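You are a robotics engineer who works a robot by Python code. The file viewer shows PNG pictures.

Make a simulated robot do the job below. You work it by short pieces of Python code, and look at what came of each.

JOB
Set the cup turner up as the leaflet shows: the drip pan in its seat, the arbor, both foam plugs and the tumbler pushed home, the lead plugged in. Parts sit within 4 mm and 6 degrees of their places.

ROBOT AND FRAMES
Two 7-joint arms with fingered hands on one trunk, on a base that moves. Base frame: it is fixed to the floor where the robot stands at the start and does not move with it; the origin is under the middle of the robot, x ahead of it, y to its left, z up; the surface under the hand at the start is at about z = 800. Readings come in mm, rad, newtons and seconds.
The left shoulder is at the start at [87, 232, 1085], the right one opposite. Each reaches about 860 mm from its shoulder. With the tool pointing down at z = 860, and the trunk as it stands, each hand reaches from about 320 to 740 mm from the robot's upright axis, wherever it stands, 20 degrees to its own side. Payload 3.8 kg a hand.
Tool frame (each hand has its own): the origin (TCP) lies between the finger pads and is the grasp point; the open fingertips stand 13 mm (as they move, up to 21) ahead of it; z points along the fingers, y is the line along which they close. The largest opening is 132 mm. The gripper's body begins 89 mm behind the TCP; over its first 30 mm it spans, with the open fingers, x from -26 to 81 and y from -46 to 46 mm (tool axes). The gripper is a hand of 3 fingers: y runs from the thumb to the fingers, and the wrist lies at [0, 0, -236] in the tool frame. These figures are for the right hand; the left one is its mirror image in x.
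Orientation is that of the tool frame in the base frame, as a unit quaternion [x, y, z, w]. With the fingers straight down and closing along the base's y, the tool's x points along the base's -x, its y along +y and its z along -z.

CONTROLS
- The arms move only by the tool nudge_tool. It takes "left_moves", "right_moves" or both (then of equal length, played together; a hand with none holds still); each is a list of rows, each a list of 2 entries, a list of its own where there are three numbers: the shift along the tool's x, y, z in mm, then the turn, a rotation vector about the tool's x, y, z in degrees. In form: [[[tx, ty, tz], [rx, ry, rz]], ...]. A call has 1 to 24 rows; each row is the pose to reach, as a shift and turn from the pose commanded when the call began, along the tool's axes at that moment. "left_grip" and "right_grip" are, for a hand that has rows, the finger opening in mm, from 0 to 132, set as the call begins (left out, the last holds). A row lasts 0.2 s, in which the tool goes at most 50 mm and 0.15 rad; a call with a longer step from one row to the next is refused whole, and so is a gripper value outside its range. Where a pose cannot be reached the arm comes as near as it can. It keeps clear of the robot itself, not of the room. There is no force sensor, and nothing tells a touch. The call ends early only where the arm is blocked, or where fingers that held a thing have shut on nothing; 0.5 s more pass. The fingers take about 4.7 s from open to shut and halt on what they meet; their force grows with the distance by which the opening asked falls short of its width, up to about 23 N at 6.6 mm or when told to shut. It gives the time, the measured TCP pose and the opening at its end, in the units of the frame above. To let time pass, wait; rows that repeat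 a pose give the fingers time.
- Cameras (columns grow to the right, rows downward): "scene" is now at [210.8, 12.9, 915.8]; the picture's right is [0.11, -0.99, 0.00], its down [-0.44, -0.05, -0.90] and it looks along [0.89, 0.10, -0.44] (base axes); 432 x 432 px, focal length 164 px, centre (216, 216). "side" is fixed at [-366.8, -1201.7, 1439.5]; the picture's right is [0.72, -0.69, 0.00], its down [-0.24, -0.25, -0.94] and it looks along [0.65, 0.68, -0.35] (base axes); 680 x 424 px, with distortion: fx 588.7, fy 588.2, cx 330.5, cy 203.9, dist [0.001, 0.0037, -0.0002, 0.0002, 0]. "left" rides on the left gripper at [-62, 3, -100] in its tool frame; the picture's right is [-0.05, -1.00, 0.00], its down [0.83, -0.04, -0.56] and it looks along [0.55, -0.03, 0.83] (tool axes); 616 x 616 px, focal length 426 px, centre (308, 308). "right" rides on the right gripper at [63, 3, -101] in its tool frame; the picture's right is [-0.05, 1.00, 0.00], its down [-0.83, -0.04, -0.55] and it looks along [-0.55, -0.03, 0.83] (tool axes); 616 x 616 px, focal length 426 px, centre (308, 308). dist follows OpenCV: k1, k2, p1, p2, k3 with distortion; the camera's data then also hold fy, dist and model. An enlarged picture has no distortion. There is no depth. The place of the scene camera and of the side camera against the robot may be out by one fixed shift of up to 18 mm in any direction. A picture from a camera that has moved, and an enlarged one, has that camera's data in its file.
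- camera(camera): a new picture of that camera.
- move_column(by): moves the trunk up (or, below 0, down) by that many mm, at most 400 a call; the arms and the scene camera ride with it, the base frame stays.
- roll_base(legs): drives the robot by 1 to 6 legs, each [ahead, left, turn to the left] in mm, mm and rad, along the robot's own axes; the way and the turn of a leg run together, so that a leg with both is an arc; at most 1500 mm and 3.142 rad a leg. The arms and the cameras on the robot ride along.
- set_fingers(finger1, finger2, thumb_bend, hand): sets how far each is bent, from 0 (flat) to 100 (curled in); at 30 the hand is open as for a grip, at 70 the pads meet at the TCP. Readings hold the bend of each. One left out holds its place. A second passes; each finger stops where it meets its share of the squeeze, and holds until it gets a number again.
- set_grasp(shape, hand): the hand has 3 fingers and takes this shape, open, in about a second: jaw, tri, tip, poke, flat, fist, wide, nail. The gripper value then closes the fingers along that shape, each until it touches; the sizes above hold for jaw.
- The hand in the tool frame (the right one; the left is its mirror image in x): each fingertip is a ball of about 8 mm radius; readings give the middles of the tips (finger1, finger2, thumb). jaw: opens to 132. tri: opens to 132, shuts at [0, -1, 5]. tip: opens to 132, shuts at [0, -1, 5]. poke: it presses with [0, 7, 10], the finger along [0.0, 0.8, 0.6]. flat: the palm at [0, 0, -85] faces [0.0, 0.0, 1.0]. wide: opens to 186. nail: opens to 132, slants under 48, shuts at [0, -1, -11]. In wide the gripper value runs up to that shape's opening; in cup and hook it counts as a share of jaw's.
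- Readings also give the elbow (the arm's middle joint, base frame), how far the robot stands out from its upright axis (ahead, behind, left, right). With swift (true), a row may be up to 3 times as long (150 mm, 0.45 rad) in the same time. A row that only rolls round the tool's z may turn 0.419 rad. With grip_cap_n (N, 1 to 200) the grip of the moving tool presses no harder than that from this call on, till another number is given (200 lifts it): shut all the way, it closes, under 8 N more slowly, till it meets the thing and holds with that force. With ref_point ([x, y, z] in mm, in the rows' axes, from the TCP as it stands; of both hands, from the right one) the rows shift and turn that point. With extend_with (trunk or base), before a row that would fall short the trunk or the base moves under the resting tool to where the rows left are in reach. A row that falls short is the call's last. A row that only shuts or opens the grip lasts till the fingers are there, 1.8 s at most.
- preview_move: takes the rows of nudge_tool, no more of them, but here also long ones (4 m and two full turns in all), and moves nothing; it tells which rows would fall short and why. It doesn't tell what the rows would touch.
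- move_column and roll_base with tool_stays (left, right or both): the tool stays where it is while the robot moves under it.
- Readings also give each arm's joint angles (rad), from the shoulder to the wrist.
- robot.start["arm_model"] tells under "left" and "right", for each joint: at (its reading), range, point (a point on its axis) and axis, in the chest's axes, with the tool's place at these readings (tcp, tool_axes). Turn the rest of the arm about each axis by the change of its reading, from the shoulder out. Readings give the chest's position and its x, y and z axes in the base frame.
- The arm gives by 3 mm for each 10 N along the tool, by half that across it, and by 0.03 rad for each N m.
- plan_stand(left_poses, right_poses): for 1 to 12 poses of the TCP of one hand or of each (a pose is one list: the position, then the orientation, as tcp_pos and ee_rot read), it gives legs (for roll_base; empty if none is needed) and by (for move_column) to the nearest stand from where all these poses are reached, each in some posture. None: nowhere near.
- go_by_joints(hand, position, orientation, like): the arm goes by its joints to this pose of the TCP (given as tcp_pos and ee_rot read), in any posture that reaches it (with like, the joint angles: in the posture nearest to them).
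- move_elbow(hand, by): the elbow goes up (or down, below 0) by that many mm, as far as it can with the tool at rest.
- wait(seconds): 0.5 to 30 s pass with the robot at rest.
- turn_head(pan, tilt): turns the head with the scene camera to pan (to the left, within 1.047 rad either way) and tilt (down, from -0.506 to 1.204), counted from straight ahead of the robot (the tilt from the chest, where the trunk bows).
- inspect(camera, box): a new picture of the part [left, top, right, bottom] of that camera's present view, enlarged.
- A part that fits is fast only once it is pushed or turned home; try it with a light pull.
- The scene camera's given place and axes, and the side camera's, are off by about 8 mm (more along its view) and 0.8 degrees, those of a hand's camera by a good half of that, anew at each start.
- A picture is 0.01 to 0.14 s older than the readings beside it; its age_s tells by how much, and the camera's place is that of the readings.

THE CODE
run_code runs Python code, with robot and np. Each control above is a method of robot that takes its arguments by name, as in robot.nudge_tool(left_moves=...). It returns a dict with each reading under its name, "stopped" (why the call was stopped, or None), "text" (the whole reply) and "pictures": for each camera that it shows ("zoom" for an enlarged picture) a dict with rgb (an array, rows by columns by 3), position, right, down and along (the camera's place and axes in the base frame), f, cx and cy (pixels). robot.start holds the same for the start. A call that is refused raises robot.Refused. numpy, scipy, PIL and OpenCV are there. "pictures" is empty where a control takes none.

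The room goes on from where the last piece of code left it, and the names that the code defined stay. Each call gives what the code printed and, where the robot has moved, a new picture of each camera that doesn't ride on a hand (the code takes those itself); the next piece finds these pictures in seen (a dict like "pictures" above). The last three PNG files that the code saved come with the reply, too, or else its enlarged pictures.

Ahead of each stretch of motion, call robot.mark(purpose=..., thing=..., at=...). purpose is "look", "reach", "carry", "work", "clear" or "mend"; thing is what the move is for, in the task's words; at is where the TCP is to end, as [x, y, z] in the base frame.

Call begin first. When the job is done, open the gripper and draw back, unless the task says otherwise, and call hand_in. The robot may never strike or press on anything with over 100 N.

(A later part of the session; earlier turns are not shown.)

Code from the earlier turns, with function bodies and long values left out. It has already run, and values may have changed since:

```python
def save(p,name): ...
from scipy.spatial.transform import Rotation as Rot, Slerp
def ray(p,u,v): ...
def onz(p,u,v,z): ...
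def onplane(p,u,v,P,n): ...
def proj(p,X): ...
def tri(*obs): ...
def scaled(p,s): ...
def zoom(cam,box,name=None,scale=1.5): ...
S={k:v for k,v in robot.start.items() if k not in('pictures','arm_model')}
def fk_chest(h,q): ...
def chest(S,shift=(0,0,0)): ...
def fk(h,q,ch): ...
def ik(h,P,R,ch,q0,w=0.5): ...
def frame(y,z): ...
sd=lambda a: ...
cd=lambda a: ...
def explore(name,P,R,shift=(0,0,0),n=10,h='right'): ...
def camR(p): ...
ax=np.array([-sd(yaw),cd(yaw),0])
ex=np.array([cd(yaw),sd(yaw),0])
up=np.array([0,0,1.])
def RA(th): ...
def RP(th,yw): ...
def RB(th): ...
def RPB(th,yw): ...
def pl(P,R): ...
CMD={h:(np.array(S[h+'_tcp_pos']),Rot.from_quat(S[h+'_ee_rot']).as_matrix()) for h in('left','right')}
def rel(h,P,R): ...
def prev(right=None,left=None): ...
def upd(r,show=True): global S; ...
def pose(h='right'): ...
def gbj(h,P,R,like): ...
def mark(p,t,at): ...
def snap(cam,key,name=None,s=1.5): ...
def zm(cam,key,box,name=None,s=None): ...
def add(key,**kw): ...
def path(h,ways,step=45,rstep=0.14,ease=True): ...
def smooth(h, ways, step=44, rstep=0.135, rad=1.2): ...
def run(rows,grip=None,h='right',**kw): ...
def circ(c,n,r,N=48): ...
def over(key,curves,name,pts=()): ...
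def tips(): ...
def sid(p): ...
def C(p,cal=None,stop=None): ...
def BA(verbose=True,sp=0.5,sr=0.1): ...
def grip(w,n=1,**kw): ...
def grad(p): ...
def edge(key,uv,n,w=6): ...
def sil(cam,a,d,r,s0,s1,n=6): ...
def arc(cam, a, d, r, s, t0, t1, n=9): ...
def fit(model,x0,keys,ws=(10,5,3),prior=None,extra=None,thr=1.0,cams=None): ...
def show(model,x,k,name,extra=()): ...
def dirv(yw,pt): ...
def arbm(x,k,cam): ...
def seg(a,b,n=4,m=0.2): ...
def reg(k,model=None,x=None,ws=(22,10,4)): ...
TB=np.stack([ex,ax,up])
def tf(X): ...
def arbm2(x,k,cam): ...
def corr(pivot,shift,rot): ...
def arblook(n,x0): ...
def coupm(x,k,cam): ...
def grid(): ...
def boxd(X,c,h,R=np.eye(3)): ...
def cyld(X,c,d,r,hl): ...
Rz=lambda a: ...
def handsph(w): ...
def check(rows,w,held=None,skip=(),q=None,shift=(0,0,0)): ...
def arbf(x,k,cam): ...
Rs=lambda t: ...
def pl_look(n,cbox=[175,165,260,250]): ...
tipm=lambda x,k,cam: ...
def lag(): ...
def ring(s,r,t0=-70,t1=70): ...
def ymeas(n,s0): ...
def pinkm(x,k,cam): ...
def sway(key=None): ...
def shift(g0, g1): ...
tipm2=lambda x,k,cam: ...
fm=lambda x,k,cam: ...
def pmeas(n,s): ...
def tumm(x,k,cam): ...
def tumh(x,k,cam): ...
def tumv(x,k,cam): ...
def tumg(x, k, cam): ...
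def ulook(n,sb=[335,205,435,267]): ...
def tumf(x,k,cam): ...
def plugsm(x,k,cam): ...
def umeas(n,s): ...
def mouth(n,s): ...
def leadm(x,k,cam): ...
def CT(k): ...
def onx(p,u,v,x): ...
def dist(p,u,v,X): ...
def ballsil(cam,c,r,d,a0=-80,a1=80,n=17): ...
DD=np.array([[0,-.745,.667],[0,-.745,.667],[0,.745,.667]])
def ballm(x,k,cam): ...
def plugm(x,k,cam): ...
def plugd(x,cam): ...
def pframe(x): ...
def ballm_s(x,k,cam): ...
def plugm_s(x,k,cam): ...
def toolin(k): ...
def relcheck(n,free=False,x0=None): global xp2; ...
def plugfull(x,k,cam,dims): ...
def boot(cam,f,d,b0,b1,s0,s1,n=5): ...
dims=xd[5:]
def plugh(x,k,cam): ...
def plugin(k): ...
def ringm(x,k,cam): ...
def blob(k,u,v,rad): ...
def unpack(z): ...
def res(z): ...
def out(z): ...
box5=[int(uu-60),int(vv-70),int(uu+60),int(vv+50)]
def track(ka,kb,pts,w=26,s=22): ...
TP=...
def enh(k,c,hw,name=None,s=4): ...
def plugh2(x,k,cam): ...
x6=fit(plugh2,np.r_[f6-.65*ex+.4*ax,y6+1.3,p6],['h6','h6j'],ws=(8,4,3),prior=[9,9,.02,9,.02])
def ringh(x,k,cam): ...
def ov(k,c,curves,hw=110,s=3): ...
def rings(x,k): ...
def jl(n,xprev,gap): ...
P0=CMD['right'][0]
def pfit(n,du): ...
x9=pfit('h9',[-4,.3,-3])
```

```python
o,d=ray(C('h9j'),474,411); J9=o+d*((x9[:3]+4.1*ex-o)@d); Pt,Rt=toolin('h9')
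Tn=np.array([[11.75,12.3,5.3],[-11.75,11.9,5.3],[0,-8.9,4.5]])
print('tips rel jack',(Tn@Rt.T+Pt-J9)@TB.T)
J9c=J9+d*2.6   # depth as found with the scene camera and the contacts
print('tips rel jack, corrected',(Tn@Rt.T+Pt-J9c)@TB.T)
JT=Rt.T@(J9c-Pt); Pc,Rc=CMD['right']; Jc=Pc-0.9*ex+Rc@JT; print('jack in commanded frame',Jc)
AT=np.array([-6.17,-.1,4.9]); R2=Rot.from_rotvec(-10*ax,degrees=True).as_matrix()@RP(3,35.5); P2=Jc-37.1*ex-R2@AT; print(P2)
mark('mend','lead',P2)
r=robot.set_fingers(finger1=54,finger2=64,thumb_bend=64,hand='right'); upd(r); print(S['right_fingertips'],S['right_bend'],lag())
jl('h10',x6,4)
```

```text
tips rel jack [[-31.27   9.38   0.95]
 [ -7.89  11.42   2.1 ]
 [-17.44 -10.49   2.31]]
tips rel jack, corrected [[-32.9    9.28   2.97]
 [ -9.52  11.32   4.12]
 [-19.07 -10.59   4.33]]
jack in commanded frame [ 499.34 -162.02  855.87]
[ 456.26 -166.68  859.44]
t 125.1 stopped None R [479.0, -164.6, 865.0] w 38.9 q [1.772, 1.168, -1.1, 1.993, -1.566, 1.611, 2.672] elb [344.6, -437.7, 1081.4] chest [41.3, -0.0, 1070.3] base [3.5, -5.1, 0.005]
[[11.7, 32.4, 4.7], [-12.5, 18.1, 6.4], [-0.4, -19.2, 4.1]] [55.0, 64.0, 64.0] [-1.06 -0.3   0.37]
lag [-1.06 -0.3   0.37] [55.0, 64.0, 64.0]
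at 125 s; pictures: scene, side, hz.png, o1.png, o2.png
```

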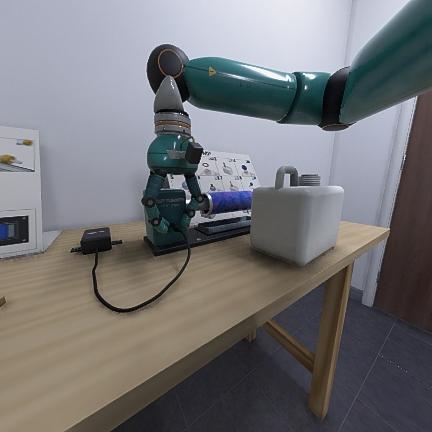

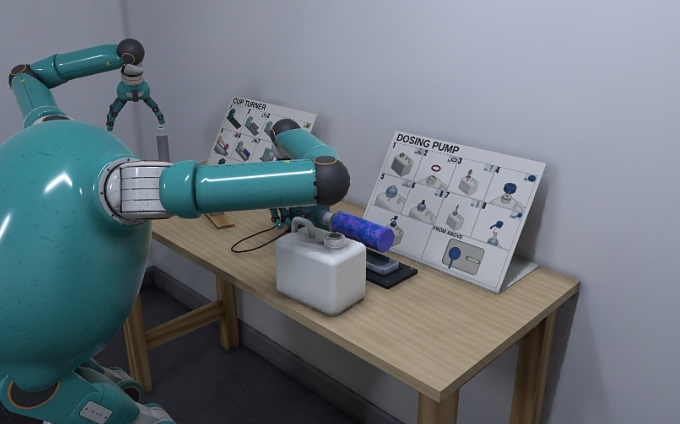

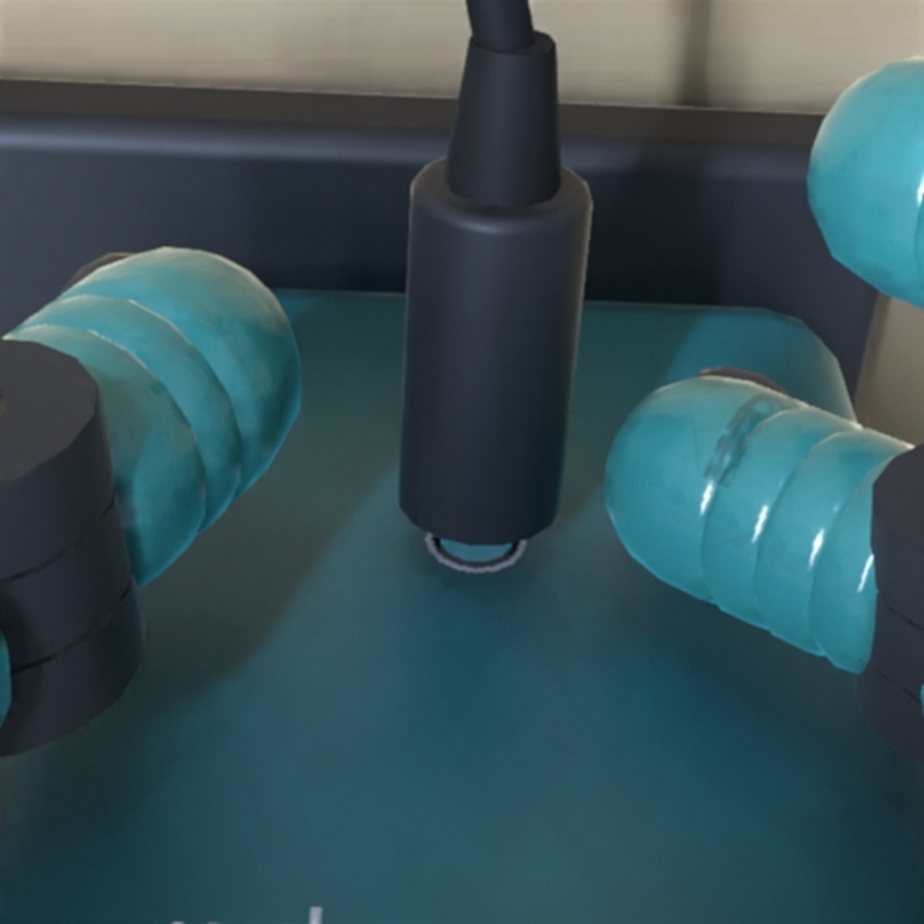

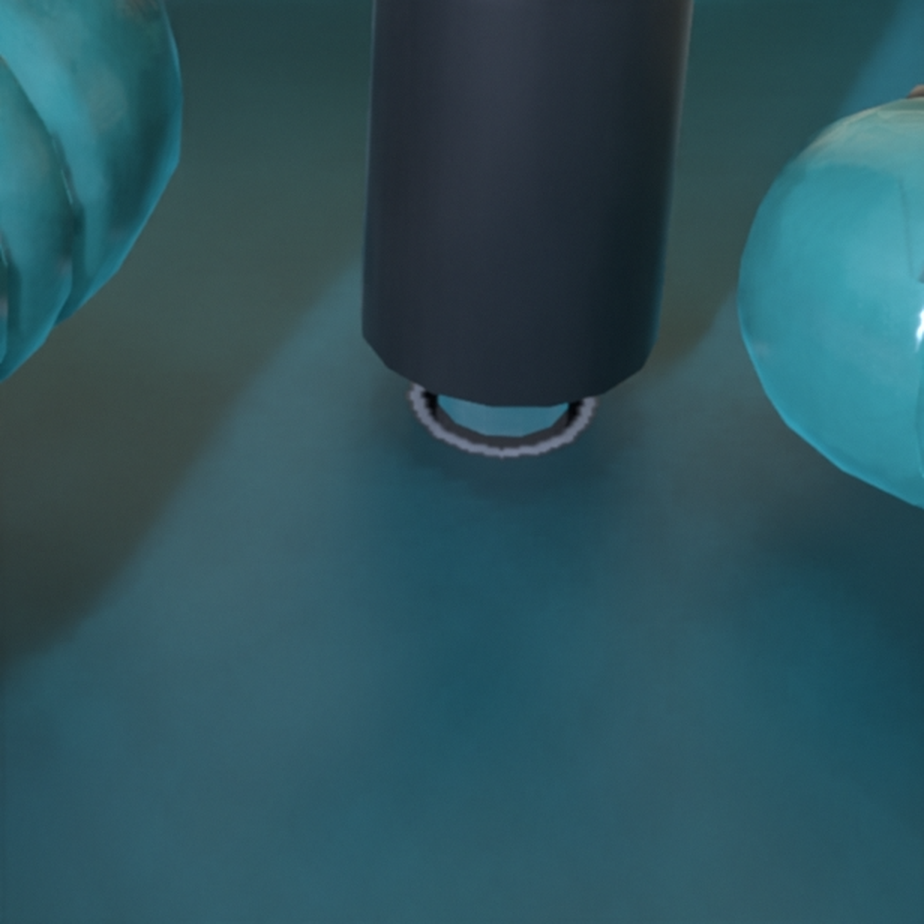

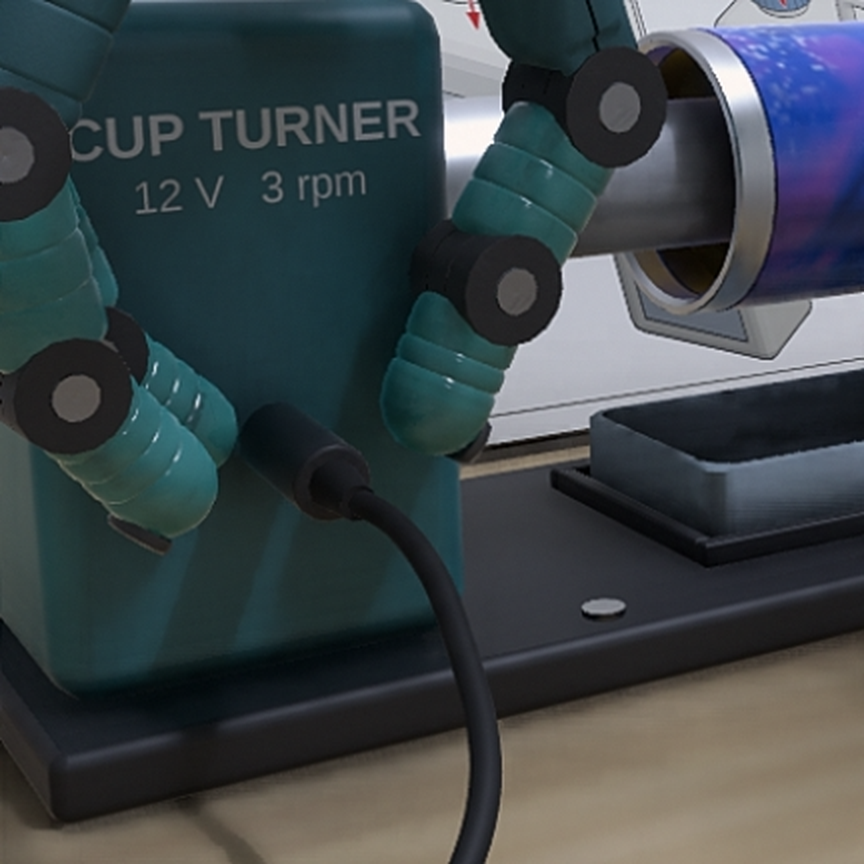

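```python
f_,F_=plugin('h10')
xa=fit(lambda x,k,cam:[c for i,c in enumerate(plugfull(x,k,cam,dims)) if i not in(3,4)],np.r_[f_-4.8*ex+1.6*ax,1.5,0],['h10'],ws=(14,7,3),prior=[9,9,.02,9,.02])
Pt,Rt=toolin('h10'); T=np.array([[11.75,32.4,4.9],[-11.75,18.3,5.3],[0,-19.3,4.3]]); Th=T@Rt.T+Pt
def bh(x,k,cam): return [ballsil(cam,Th[i]+Rt[:,1]*x[i],[7.8,7.8,8.8][i],Rt@DD[i],-60,60) for i in range(3)]
dy=fit(bh,[0,0,0],['h10'],ws=(12,5,3)); Th=Th+np.outer(dy,Rt[:,1])
def bs(x,k,cam): return [ballsil(cam,Th[0]+x,7.9,Rt@DD[0],-50,50),ballsil(cam,Th[2]+x,8.9,Rt@DD[2],-50,50)]
p=C('h10s'); o,d=ray(p,436,402); g=o+d*((Th[2]-o)@d)-Th[2]
xs=fit(bs,g,['h10s'],ws=(10,5,3),prior=[1,1,1])
def ps_(x,k,cam):
    f=np.array(x[:3]); d=pframe([0,0,0,xa[3],x[3]])[0]
    return sil(cam,f,d,6.05,-24,-2,8)+arc(cam,f,d,5.75,-25.7,110,145,3)+arc(cam,f,d,5.75,-25.7,-145,-110,3)+arc(cam,f,d,6.05,0,-60,60,7)
o,d=ray(p,331,481); g=o+d*((xa[:3]-26*ex+xs-o)@d)+26*ex
xq=fit(ps_,np.r_[g,0],['h10s'],ws=(8,4,3),prior=[.5,3,3,9]); over('h10s',ps_(xq,0,p['position'])+bs(xs,0,p['position']),'o1.png')
rs=xq[:3]-26*pframe([0,0,0,xa[3],xq[3]])[0]; rh=xa[:3]-26*pframe(xa)[0]
w=rs-p['position']; w/=np.linalg.norm(w); h=rh-C('h10')['position']; h/=np.linalg.norm(h)
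dv=rs-xs-rh; sol=np.linalg.lstsq(np.c_[w,h],dv,rcond=None)[0]; print(sol,dv-np.c_[w,h]@sol)
rear=rh+sol[1]*h; print('tips rel rear face',(Th-rear)@TB.T); DSC=np.linalg.norm(rear-C('h10')['position'])/np.linalg.norm(rh-C('h10')['position'])
Pc,Rc=CMD['right']; Bc=Pc-0.6*ex+Rc@(Rt.T@(rear-Pt)); print('rear face, commanded frame',Bc,'before',Jc-30.1*ex)
P2=Bc-7*ex-R2@AT
sl=Slerp([0,1],Rot.from_matrix([Rc,R2]))
A0=Pc+Rc@AT; A1=P2+R2@AT
rows=[(A0+(A1-A0)*f-sl(g).as_matrix()@AT,sl(g).as_matrix()) for f,g in ((.25,.1),(.55,.35),(.8,.6),(.95,.85),(1,1))]
HS=np.array([[11.75,32.4,4.9,8],[-11.75,18.3,5.3,8],[0,-19.3,4.3,9],[-3,-33,-10,12],[-4,-47,-38,15],[-4,-38,-65,15],[-13,33,-9,10],[-13,46,-38,12]])
for P,R in rows:
    X=(HS[:,:3]@R.T+P-Bc)@TB.T; print('to face',np.round(30.2-X[:,0]-HS[:,3]),'to axis',np.round(np.hypot(X[:3,1],X[:3,2])-HS[:3,3],1),'along',np.round(X[:3,0],1))
check(rows,22); prev(rows)
```

```text
fit [ 493.54 -164.54  856.3     1.31    0.  ] {'h10': 0.05}
fit [-0.41  0.13  0.15] {'h10': 0.05}
fit [4.68 0.02 0.82] {'h10s': 0.15}
fit [ 497.99 -163.01  854.74    2.68] {'h10s': 0.2}
[-2.91  5.06] [0.14 0.34 0.1 ]
tips rel rear face [[ -4.43  27.54   5.76]
 [ 20.31  16.42   6.58]
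 [ 12.36 -22.15   7.1 ]]
rear face, commanded frame [ 469.17 -161.45  853.28] before [ 469.25 -162.83  855.87]
to face [34.  8. 13.  6.  2.  5.  8. 10.] to axis [19.7  9.8 13.5] along [-11.4  13.9   7.9]
to face [44. 18. 18. 10.  6. 11. 20. 25.] to axis [17.3 10.3 12.6] along [-22.    4.3   3.1]
to face [53. 26. 22. 13.  8. 15. 31. 38.] to axis [14.7 10.6 11.7] along [-30.9  -4.1  -0.5]
to face [59. 32. 23. 13.  8. 18. 39. 49.] to axis [11.9 10.6 10.9] along [-36.9 -10.   -1.7]
to face [62. 35. 23. 13.  7. 18. 43. 54.] to axis [10.2 10.4 10.4] along [-39.3 -12.5  -1.5]
{'table': (37, 4, 0), 'motor': (8, 0, 4), 'coup': (35, 0, 9), 'arbor': (41, 0, 10), 'base': (36, 0, 4)} q [ 1.72  1.26 -1.11  2.24 -1.73  1.51  2.34]
every row is in reach
right fingertips at the last pose, as now bent (base frame): [[429.0, -145.0, 846.0], [457.0, -143.0, 852.0], [468.0, -181.0, 855.0]]
at 125 s; pictures: scene, side, o1.png
```

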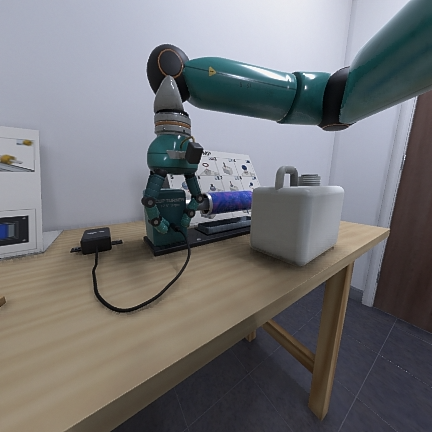

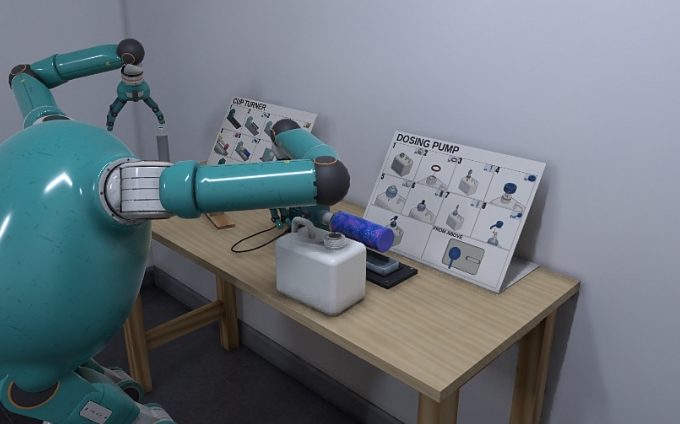

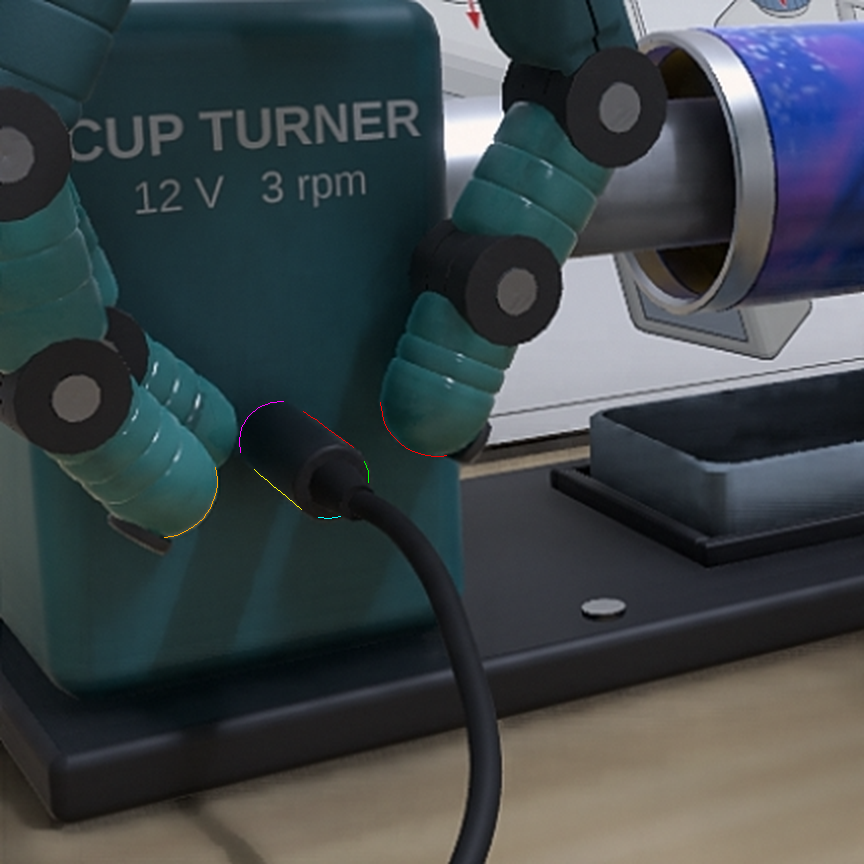

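```python
R2=Rot.from_rotvec(-12*ax,degrees=True).as_matrix()@RP(3,35.5)
A1=Bc-7*ex-0.6*up-0.4*ax; P2=A1-R2@AT
sl=Slerp([0,1],Rot.from_matrix([Rc,R2]))
rows=[(A0+(A1-A0)*f-sl(g).as_matrix()@AT,sl(g).as_matrix()) for f,g in ((.25,.1),(.55,.35),(.8,.6),(.95,.85),(1,1))]
mark('mend','lead',P2)
r=run(rows)
def jl2(n):
    zm('right',n,[160,210,400,450],'hz.png'); zm('scene',n+'s',[150,190,220,260],'o2.png'); snap('right',n+'f','o1.png'); print('lag',lag(),S['right_bend'])
jl2('h11')
```

```text
t 126.5 stopped None R [456.6, -165.8, 855.9] w 39.8 q [1.709, 1.265, -1.093, 2.271, -1.77, 1.508, 2.361] elb [319.8, -461.7, 1081.5] chest [41.3, -0.0, 1070.3] base [3.5, -5.1, 0.005]
  err [ 0.53 -0.1  -0.14] [ 0.03  0.03 -0.12] tips [[12.3, 33.8, 4.9], [-12.5, 18.1, 6.4], [-0.4, -19.2, 4.1]]
lag [ 0.53 -0.11 -0.14] [54.0, 64.0, 64.0]
at 126 s; pictures: scene, side, hz.png, o2.png, o1.png
```

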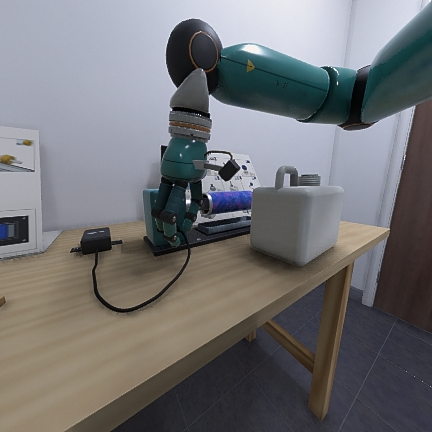

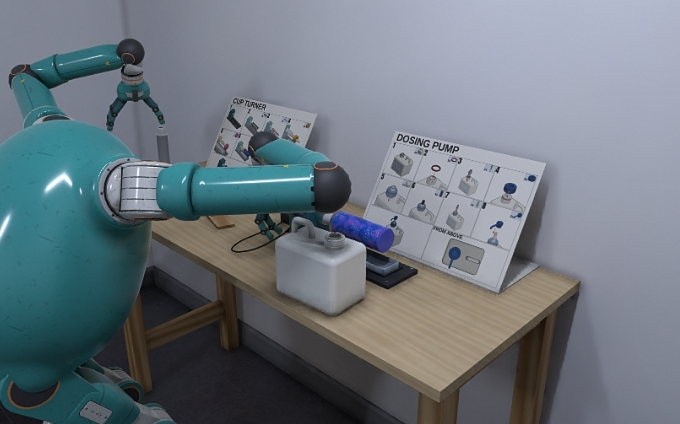

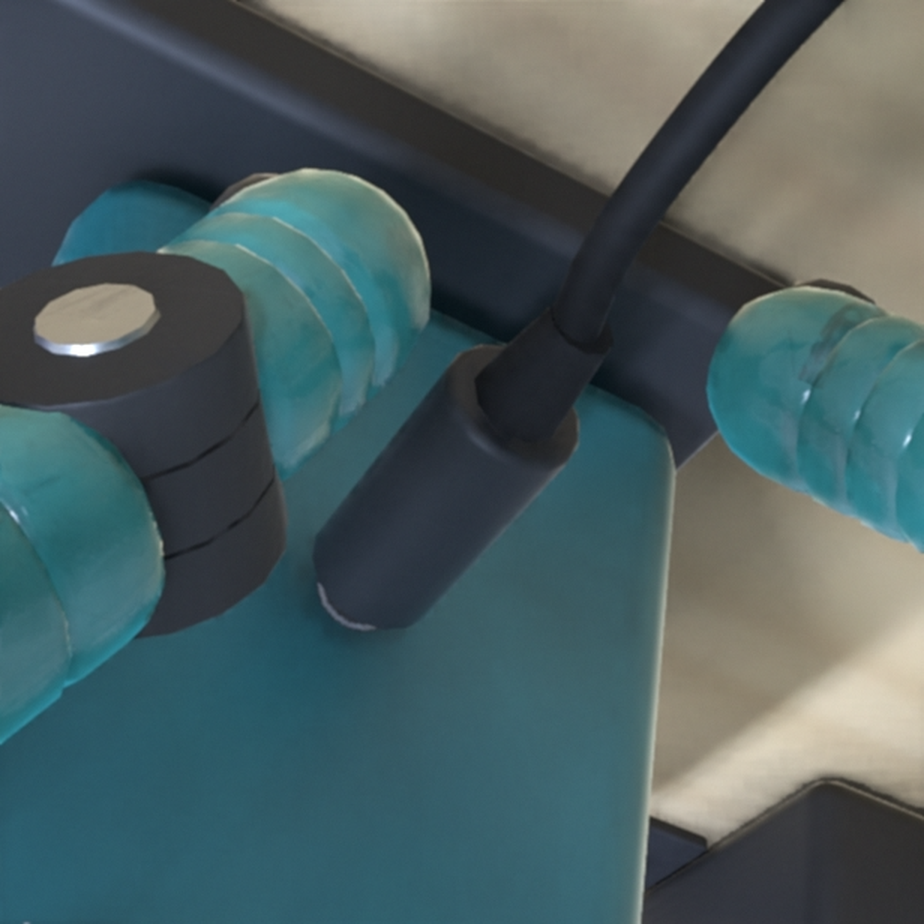

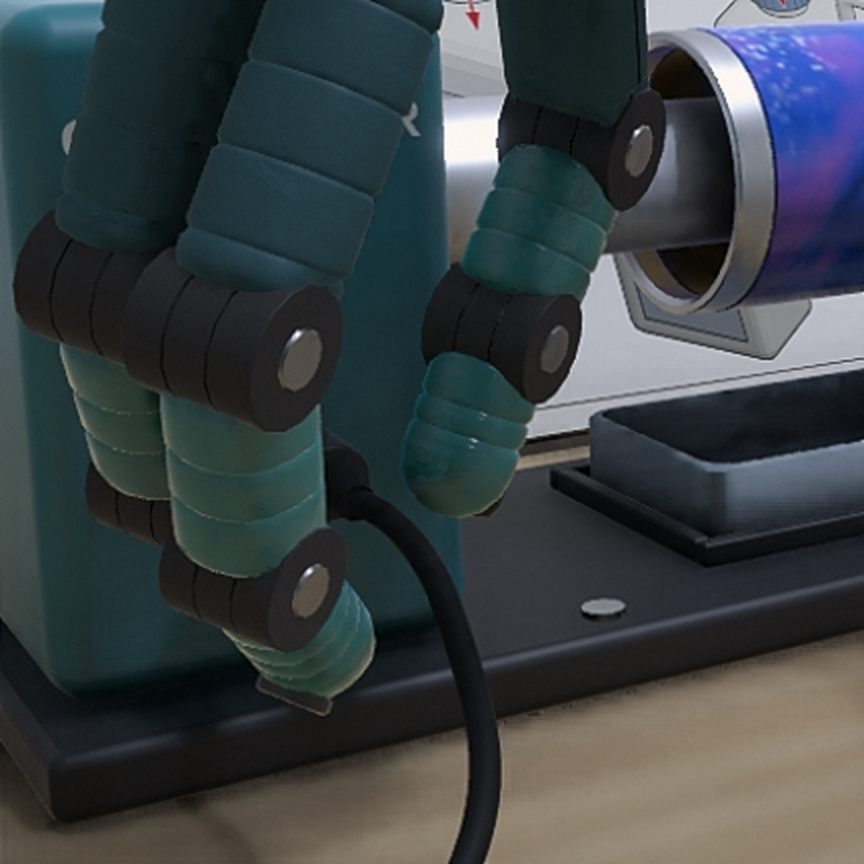

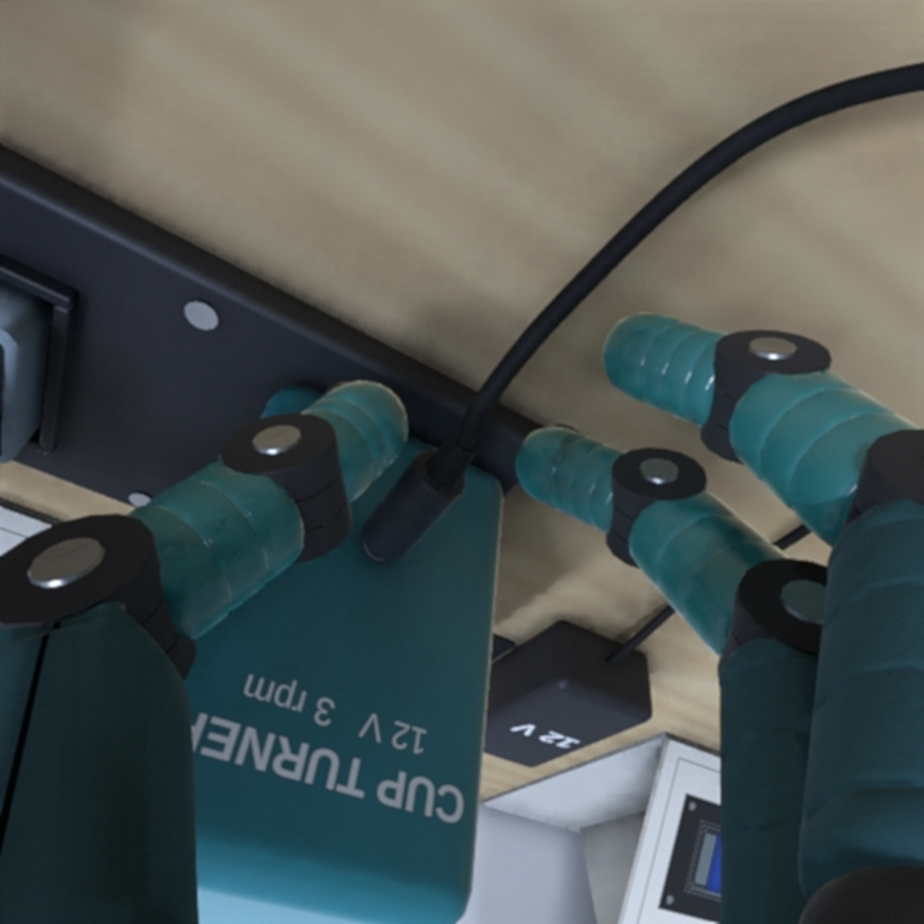

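```python
Pt,Rt=toolin('h11'); Aw=Pt+Rt@AT
T=np.array([[11.75,33.8,4.9],[-11.75,18.43,5.3],[0,-19.15,4.3]]); Th=T@Rt.T+Pt
ph=C('h11'); o,d=ray(ph,516,408); g=o+d*((Aw+7*ex-o)@d)+26*pframe([0,0,0,1.3,2.7])[0]
dm=dims*DSC; print(DSC)
def pm11(x,k,cam):
    f=np.array(x[:3]); d=pframe(x)[0]; s=x[5]
    return sil(cam,f,d,6.11*s,-24*s,-1,8)+arc(cam,f,d,6.11*s,0,45,80,3)+arc(cam,f,d,6.11*s,0,-80,-45,3)+arc(cam,f,d,5.85*s,-25.75*s,110,135,3)+arc(cam,f,d,5.85*s,-25.75*s,-135,-110,3)+boot(cam,f,d,3.81*s,2.63*s,-32,-35)
x11=fit(pm11,np.r_[g,1.3,2.7,1.03],['h11'],ws=(14,7,3),prior=[9,9,.02,9,1,9]); show(pm11,x11,'h11','o1.png',extra=[ballsil(ph['position'],Th[i],[7.8,7.8,8.8][i],Rt@DD[i]) for i in (1,2)])
p=C('h11s'); o,d=ray(p,460,462); g=o+d*((Th[2]+[4,0,0]-o)@d)-Th[2]
xs=fit(lambda x,k,cam:[ballsil(cam,Th[0]+x,7.9,Rt@DD[0],-40,40),ballsil(cam,Th[2]+x,8.9,Rt@DD[2],-50,50)],g,['h11s'],ws=(10,5,3),prior=[1,1,1]); over('h11s',bs(xs,0,p['position']),'o2.png')
uvr=proj(C('h10s'),rs); o,w=ray(p,*uvr); rh=x11[:3]-26*x11[5]*pframe(x11)[0]; h=rh-ph['position']; h/=np.linalg.norm(h)
dv=o-xs-rh; sol=np.linalg.lstsq(np.c_[w,h],dv,rcond=None)[0]; print(sol,dv-np.c_[w,h]@sol)
rear=rh+sol[1]*h; print('pinch point rel rear face',TB@(Aw-rear),'hand cam only',TB@(Aw-rh)); print((Th-rear)@TB.T)
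```

```text
1.0421702509335542
fit [ 496.92 -163.65  853.77    0.89    4.18    1.  ] {'h11': 0.06}
fit [ 2.9  -0.5   1.51] {'h11s': 0.09}
[-319.47    0.78] [-0.03 -0.04 -0.04]
pinch point rel rear face [-8.53 -0.05 -0.07] hand cam only [-7.98  0.18 -0.59]
[[-41.34  18.15  -7.99]
 [-14.05  18.46  -1.36]
 [ -3.24 -19.32   1.35]]
at 126 s; pictures: o1.png, o2.png
```

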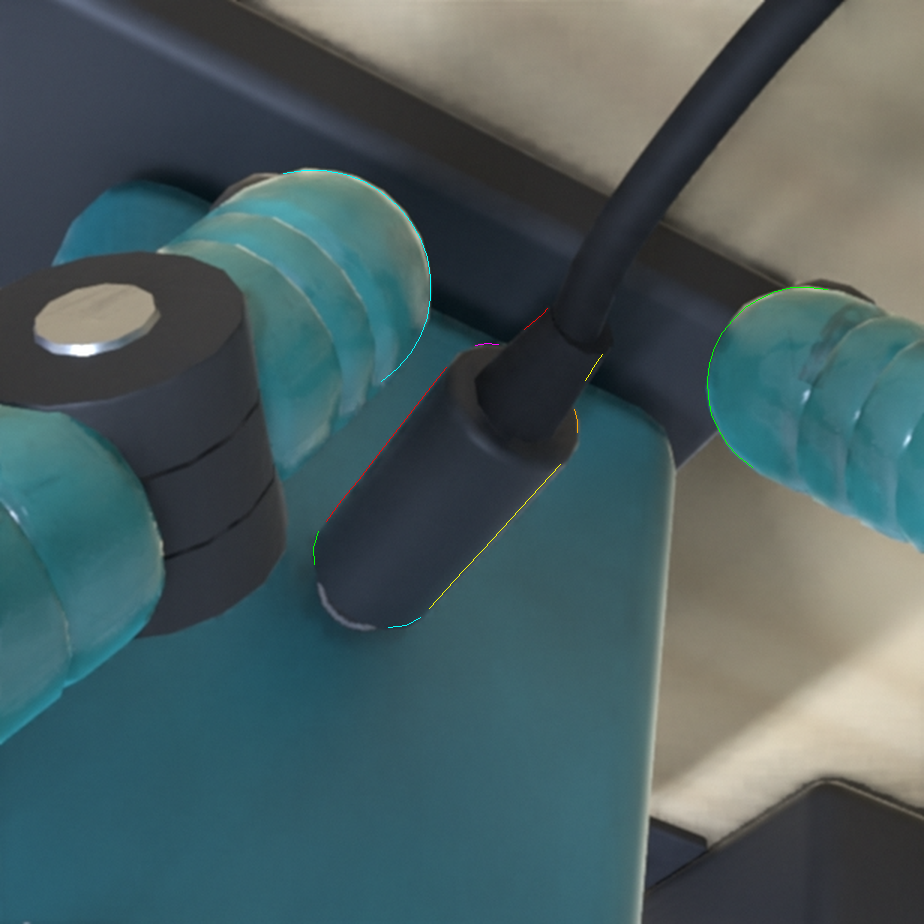

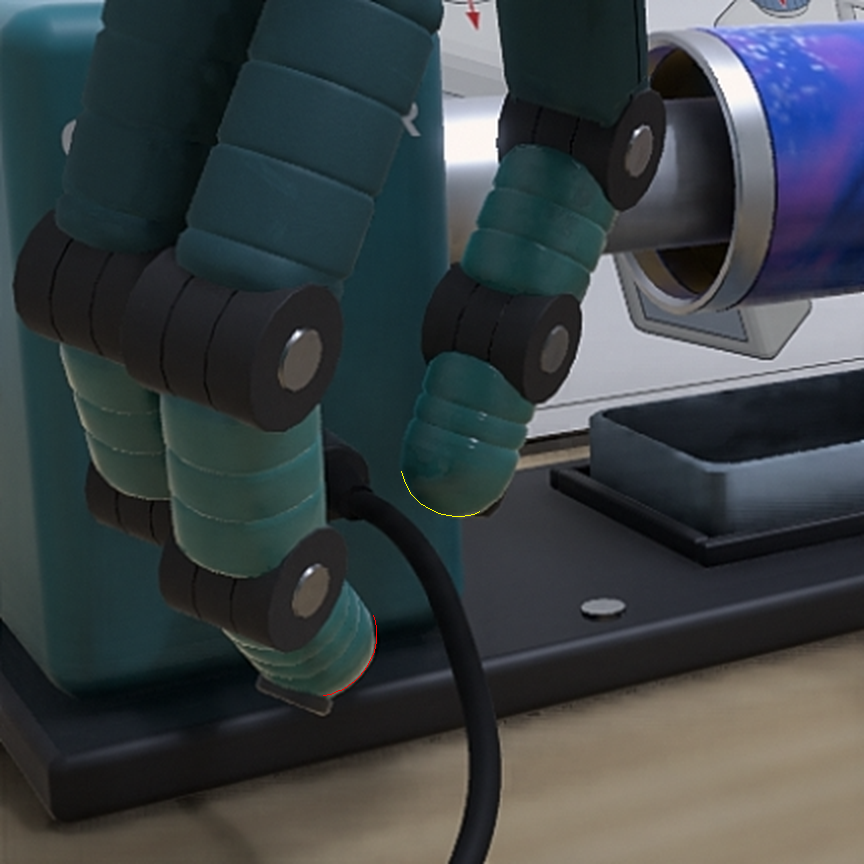

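```python
mark('work','lead',P2+7*ex+1.5*up)
r=robot.set_fingers(finger2=71.5,thumb_bend=71.5,hand='right'); upd(r); print(S['right_fingertips'],S['right_bend'],lag())
jl2('h12')
```

```text
t 127.8 stopped None R [456.1, -165.8, 856.1] w 28.6 q [1.709, 1.267, -1.093, 2.272, -1.77, 1.508, 2.361] elb [319.8, -461.7, 1081.5] chest [41.3, 0.1, 1070.3] base [3.5, -5.1, 0.005]
[[12.3, 33.8, 4.9], [-12.2, 7.6, 5.3], [0.0, -8.1, 4.5]] [54.0, 70.0, 70.0] [ 0.03 -0.1   0.06]
lag [ 0.03 -0.1   0.06] [54.0, 70.0, 70.0]
at 128 s; pictures: scene, side, hz.png, o2.png, o1.png
```

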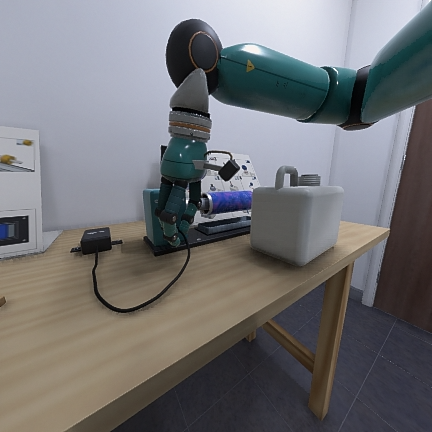

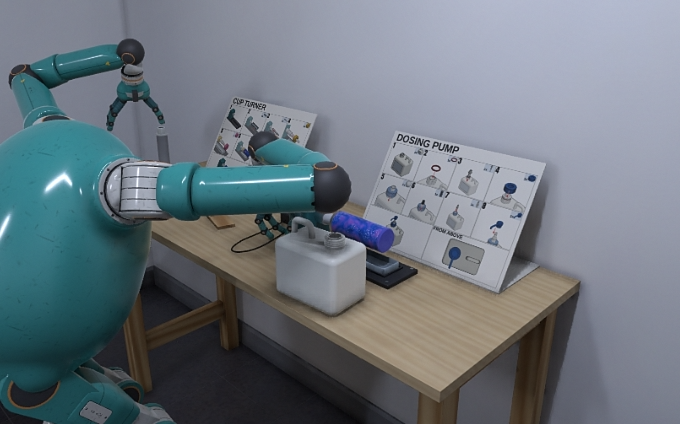

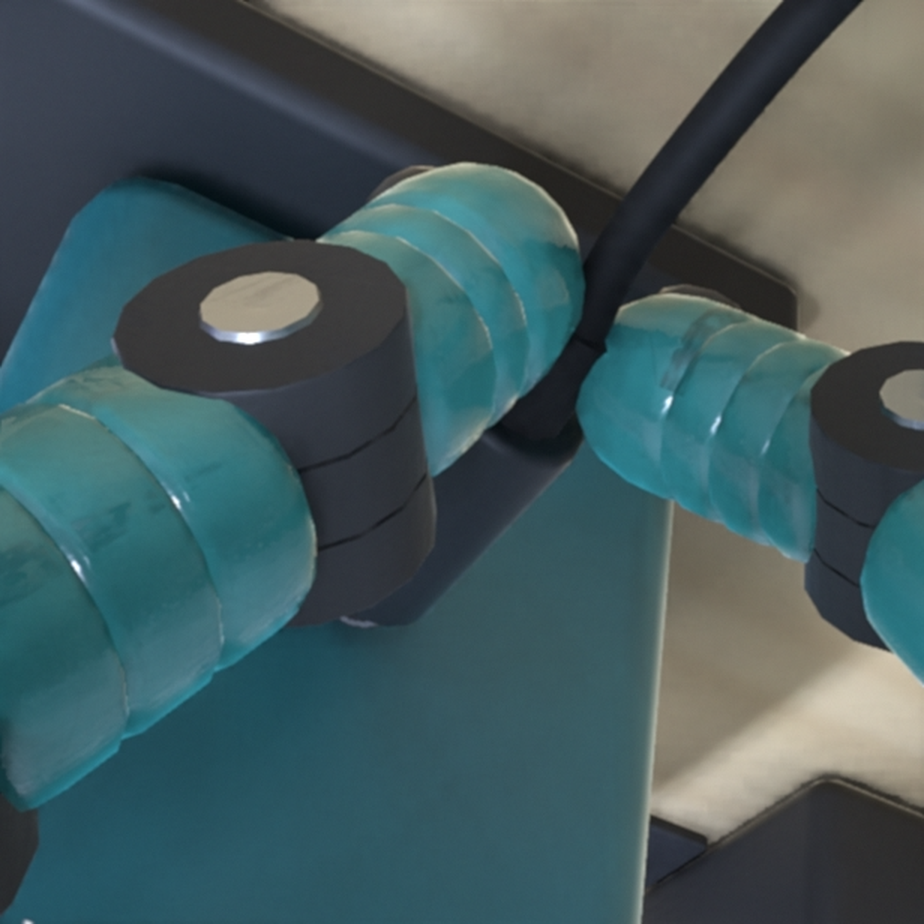

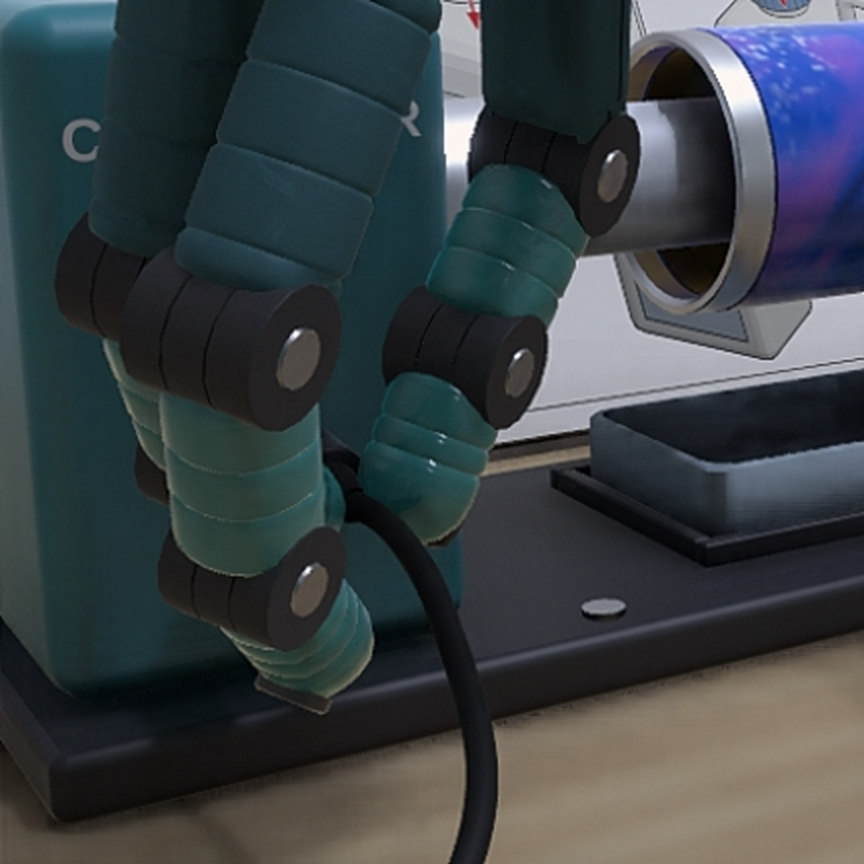

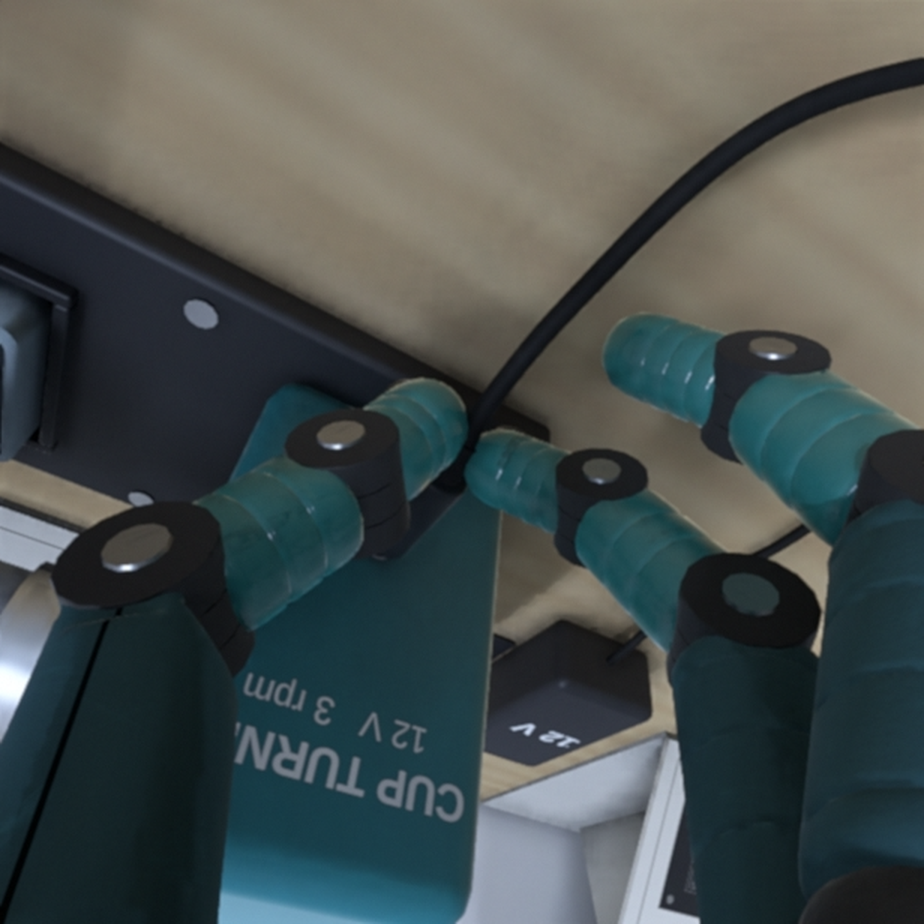

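```python
P0=CMD['right'][0]; Pstart=pose()[0]
r=run([corr(P0,s,[0,0,0]) for s in ([1,-.1,1.3],[3,-.2,1.9],[5,-.2,1.9],[6.8,-.2,1.9])])
jl2('h13'); print('moved',TB@(pose()[0]-Pstart))
```

```text
t 129.1 stopped None R [459.9, -166.0, 856.8] w 27.9 q [1.71, 1.258, -1.091, 2.253, -1.765, 1.51, 2.346] elb [318.3, -463.6, 1079.5] chest [40.6, -0.0, 1070.3] base [3.5, -5.1, 0.005]
  err [-2.97 -0.28 -1.14] [ 0.02  0.39 -0.  ] tips [[12.3, 33.8, 4.9], [-11.7, 9.0, 4.7], [0.3, -6.7, 3.0]]
lag [-2.97 -0.2  -1.14] [54.0, 69.0, 71.0]
moved [ 3.79 -0.3   0.7 ]
at 129 s; pictures: scene, side, hz.png, o2.png, o1.png
```

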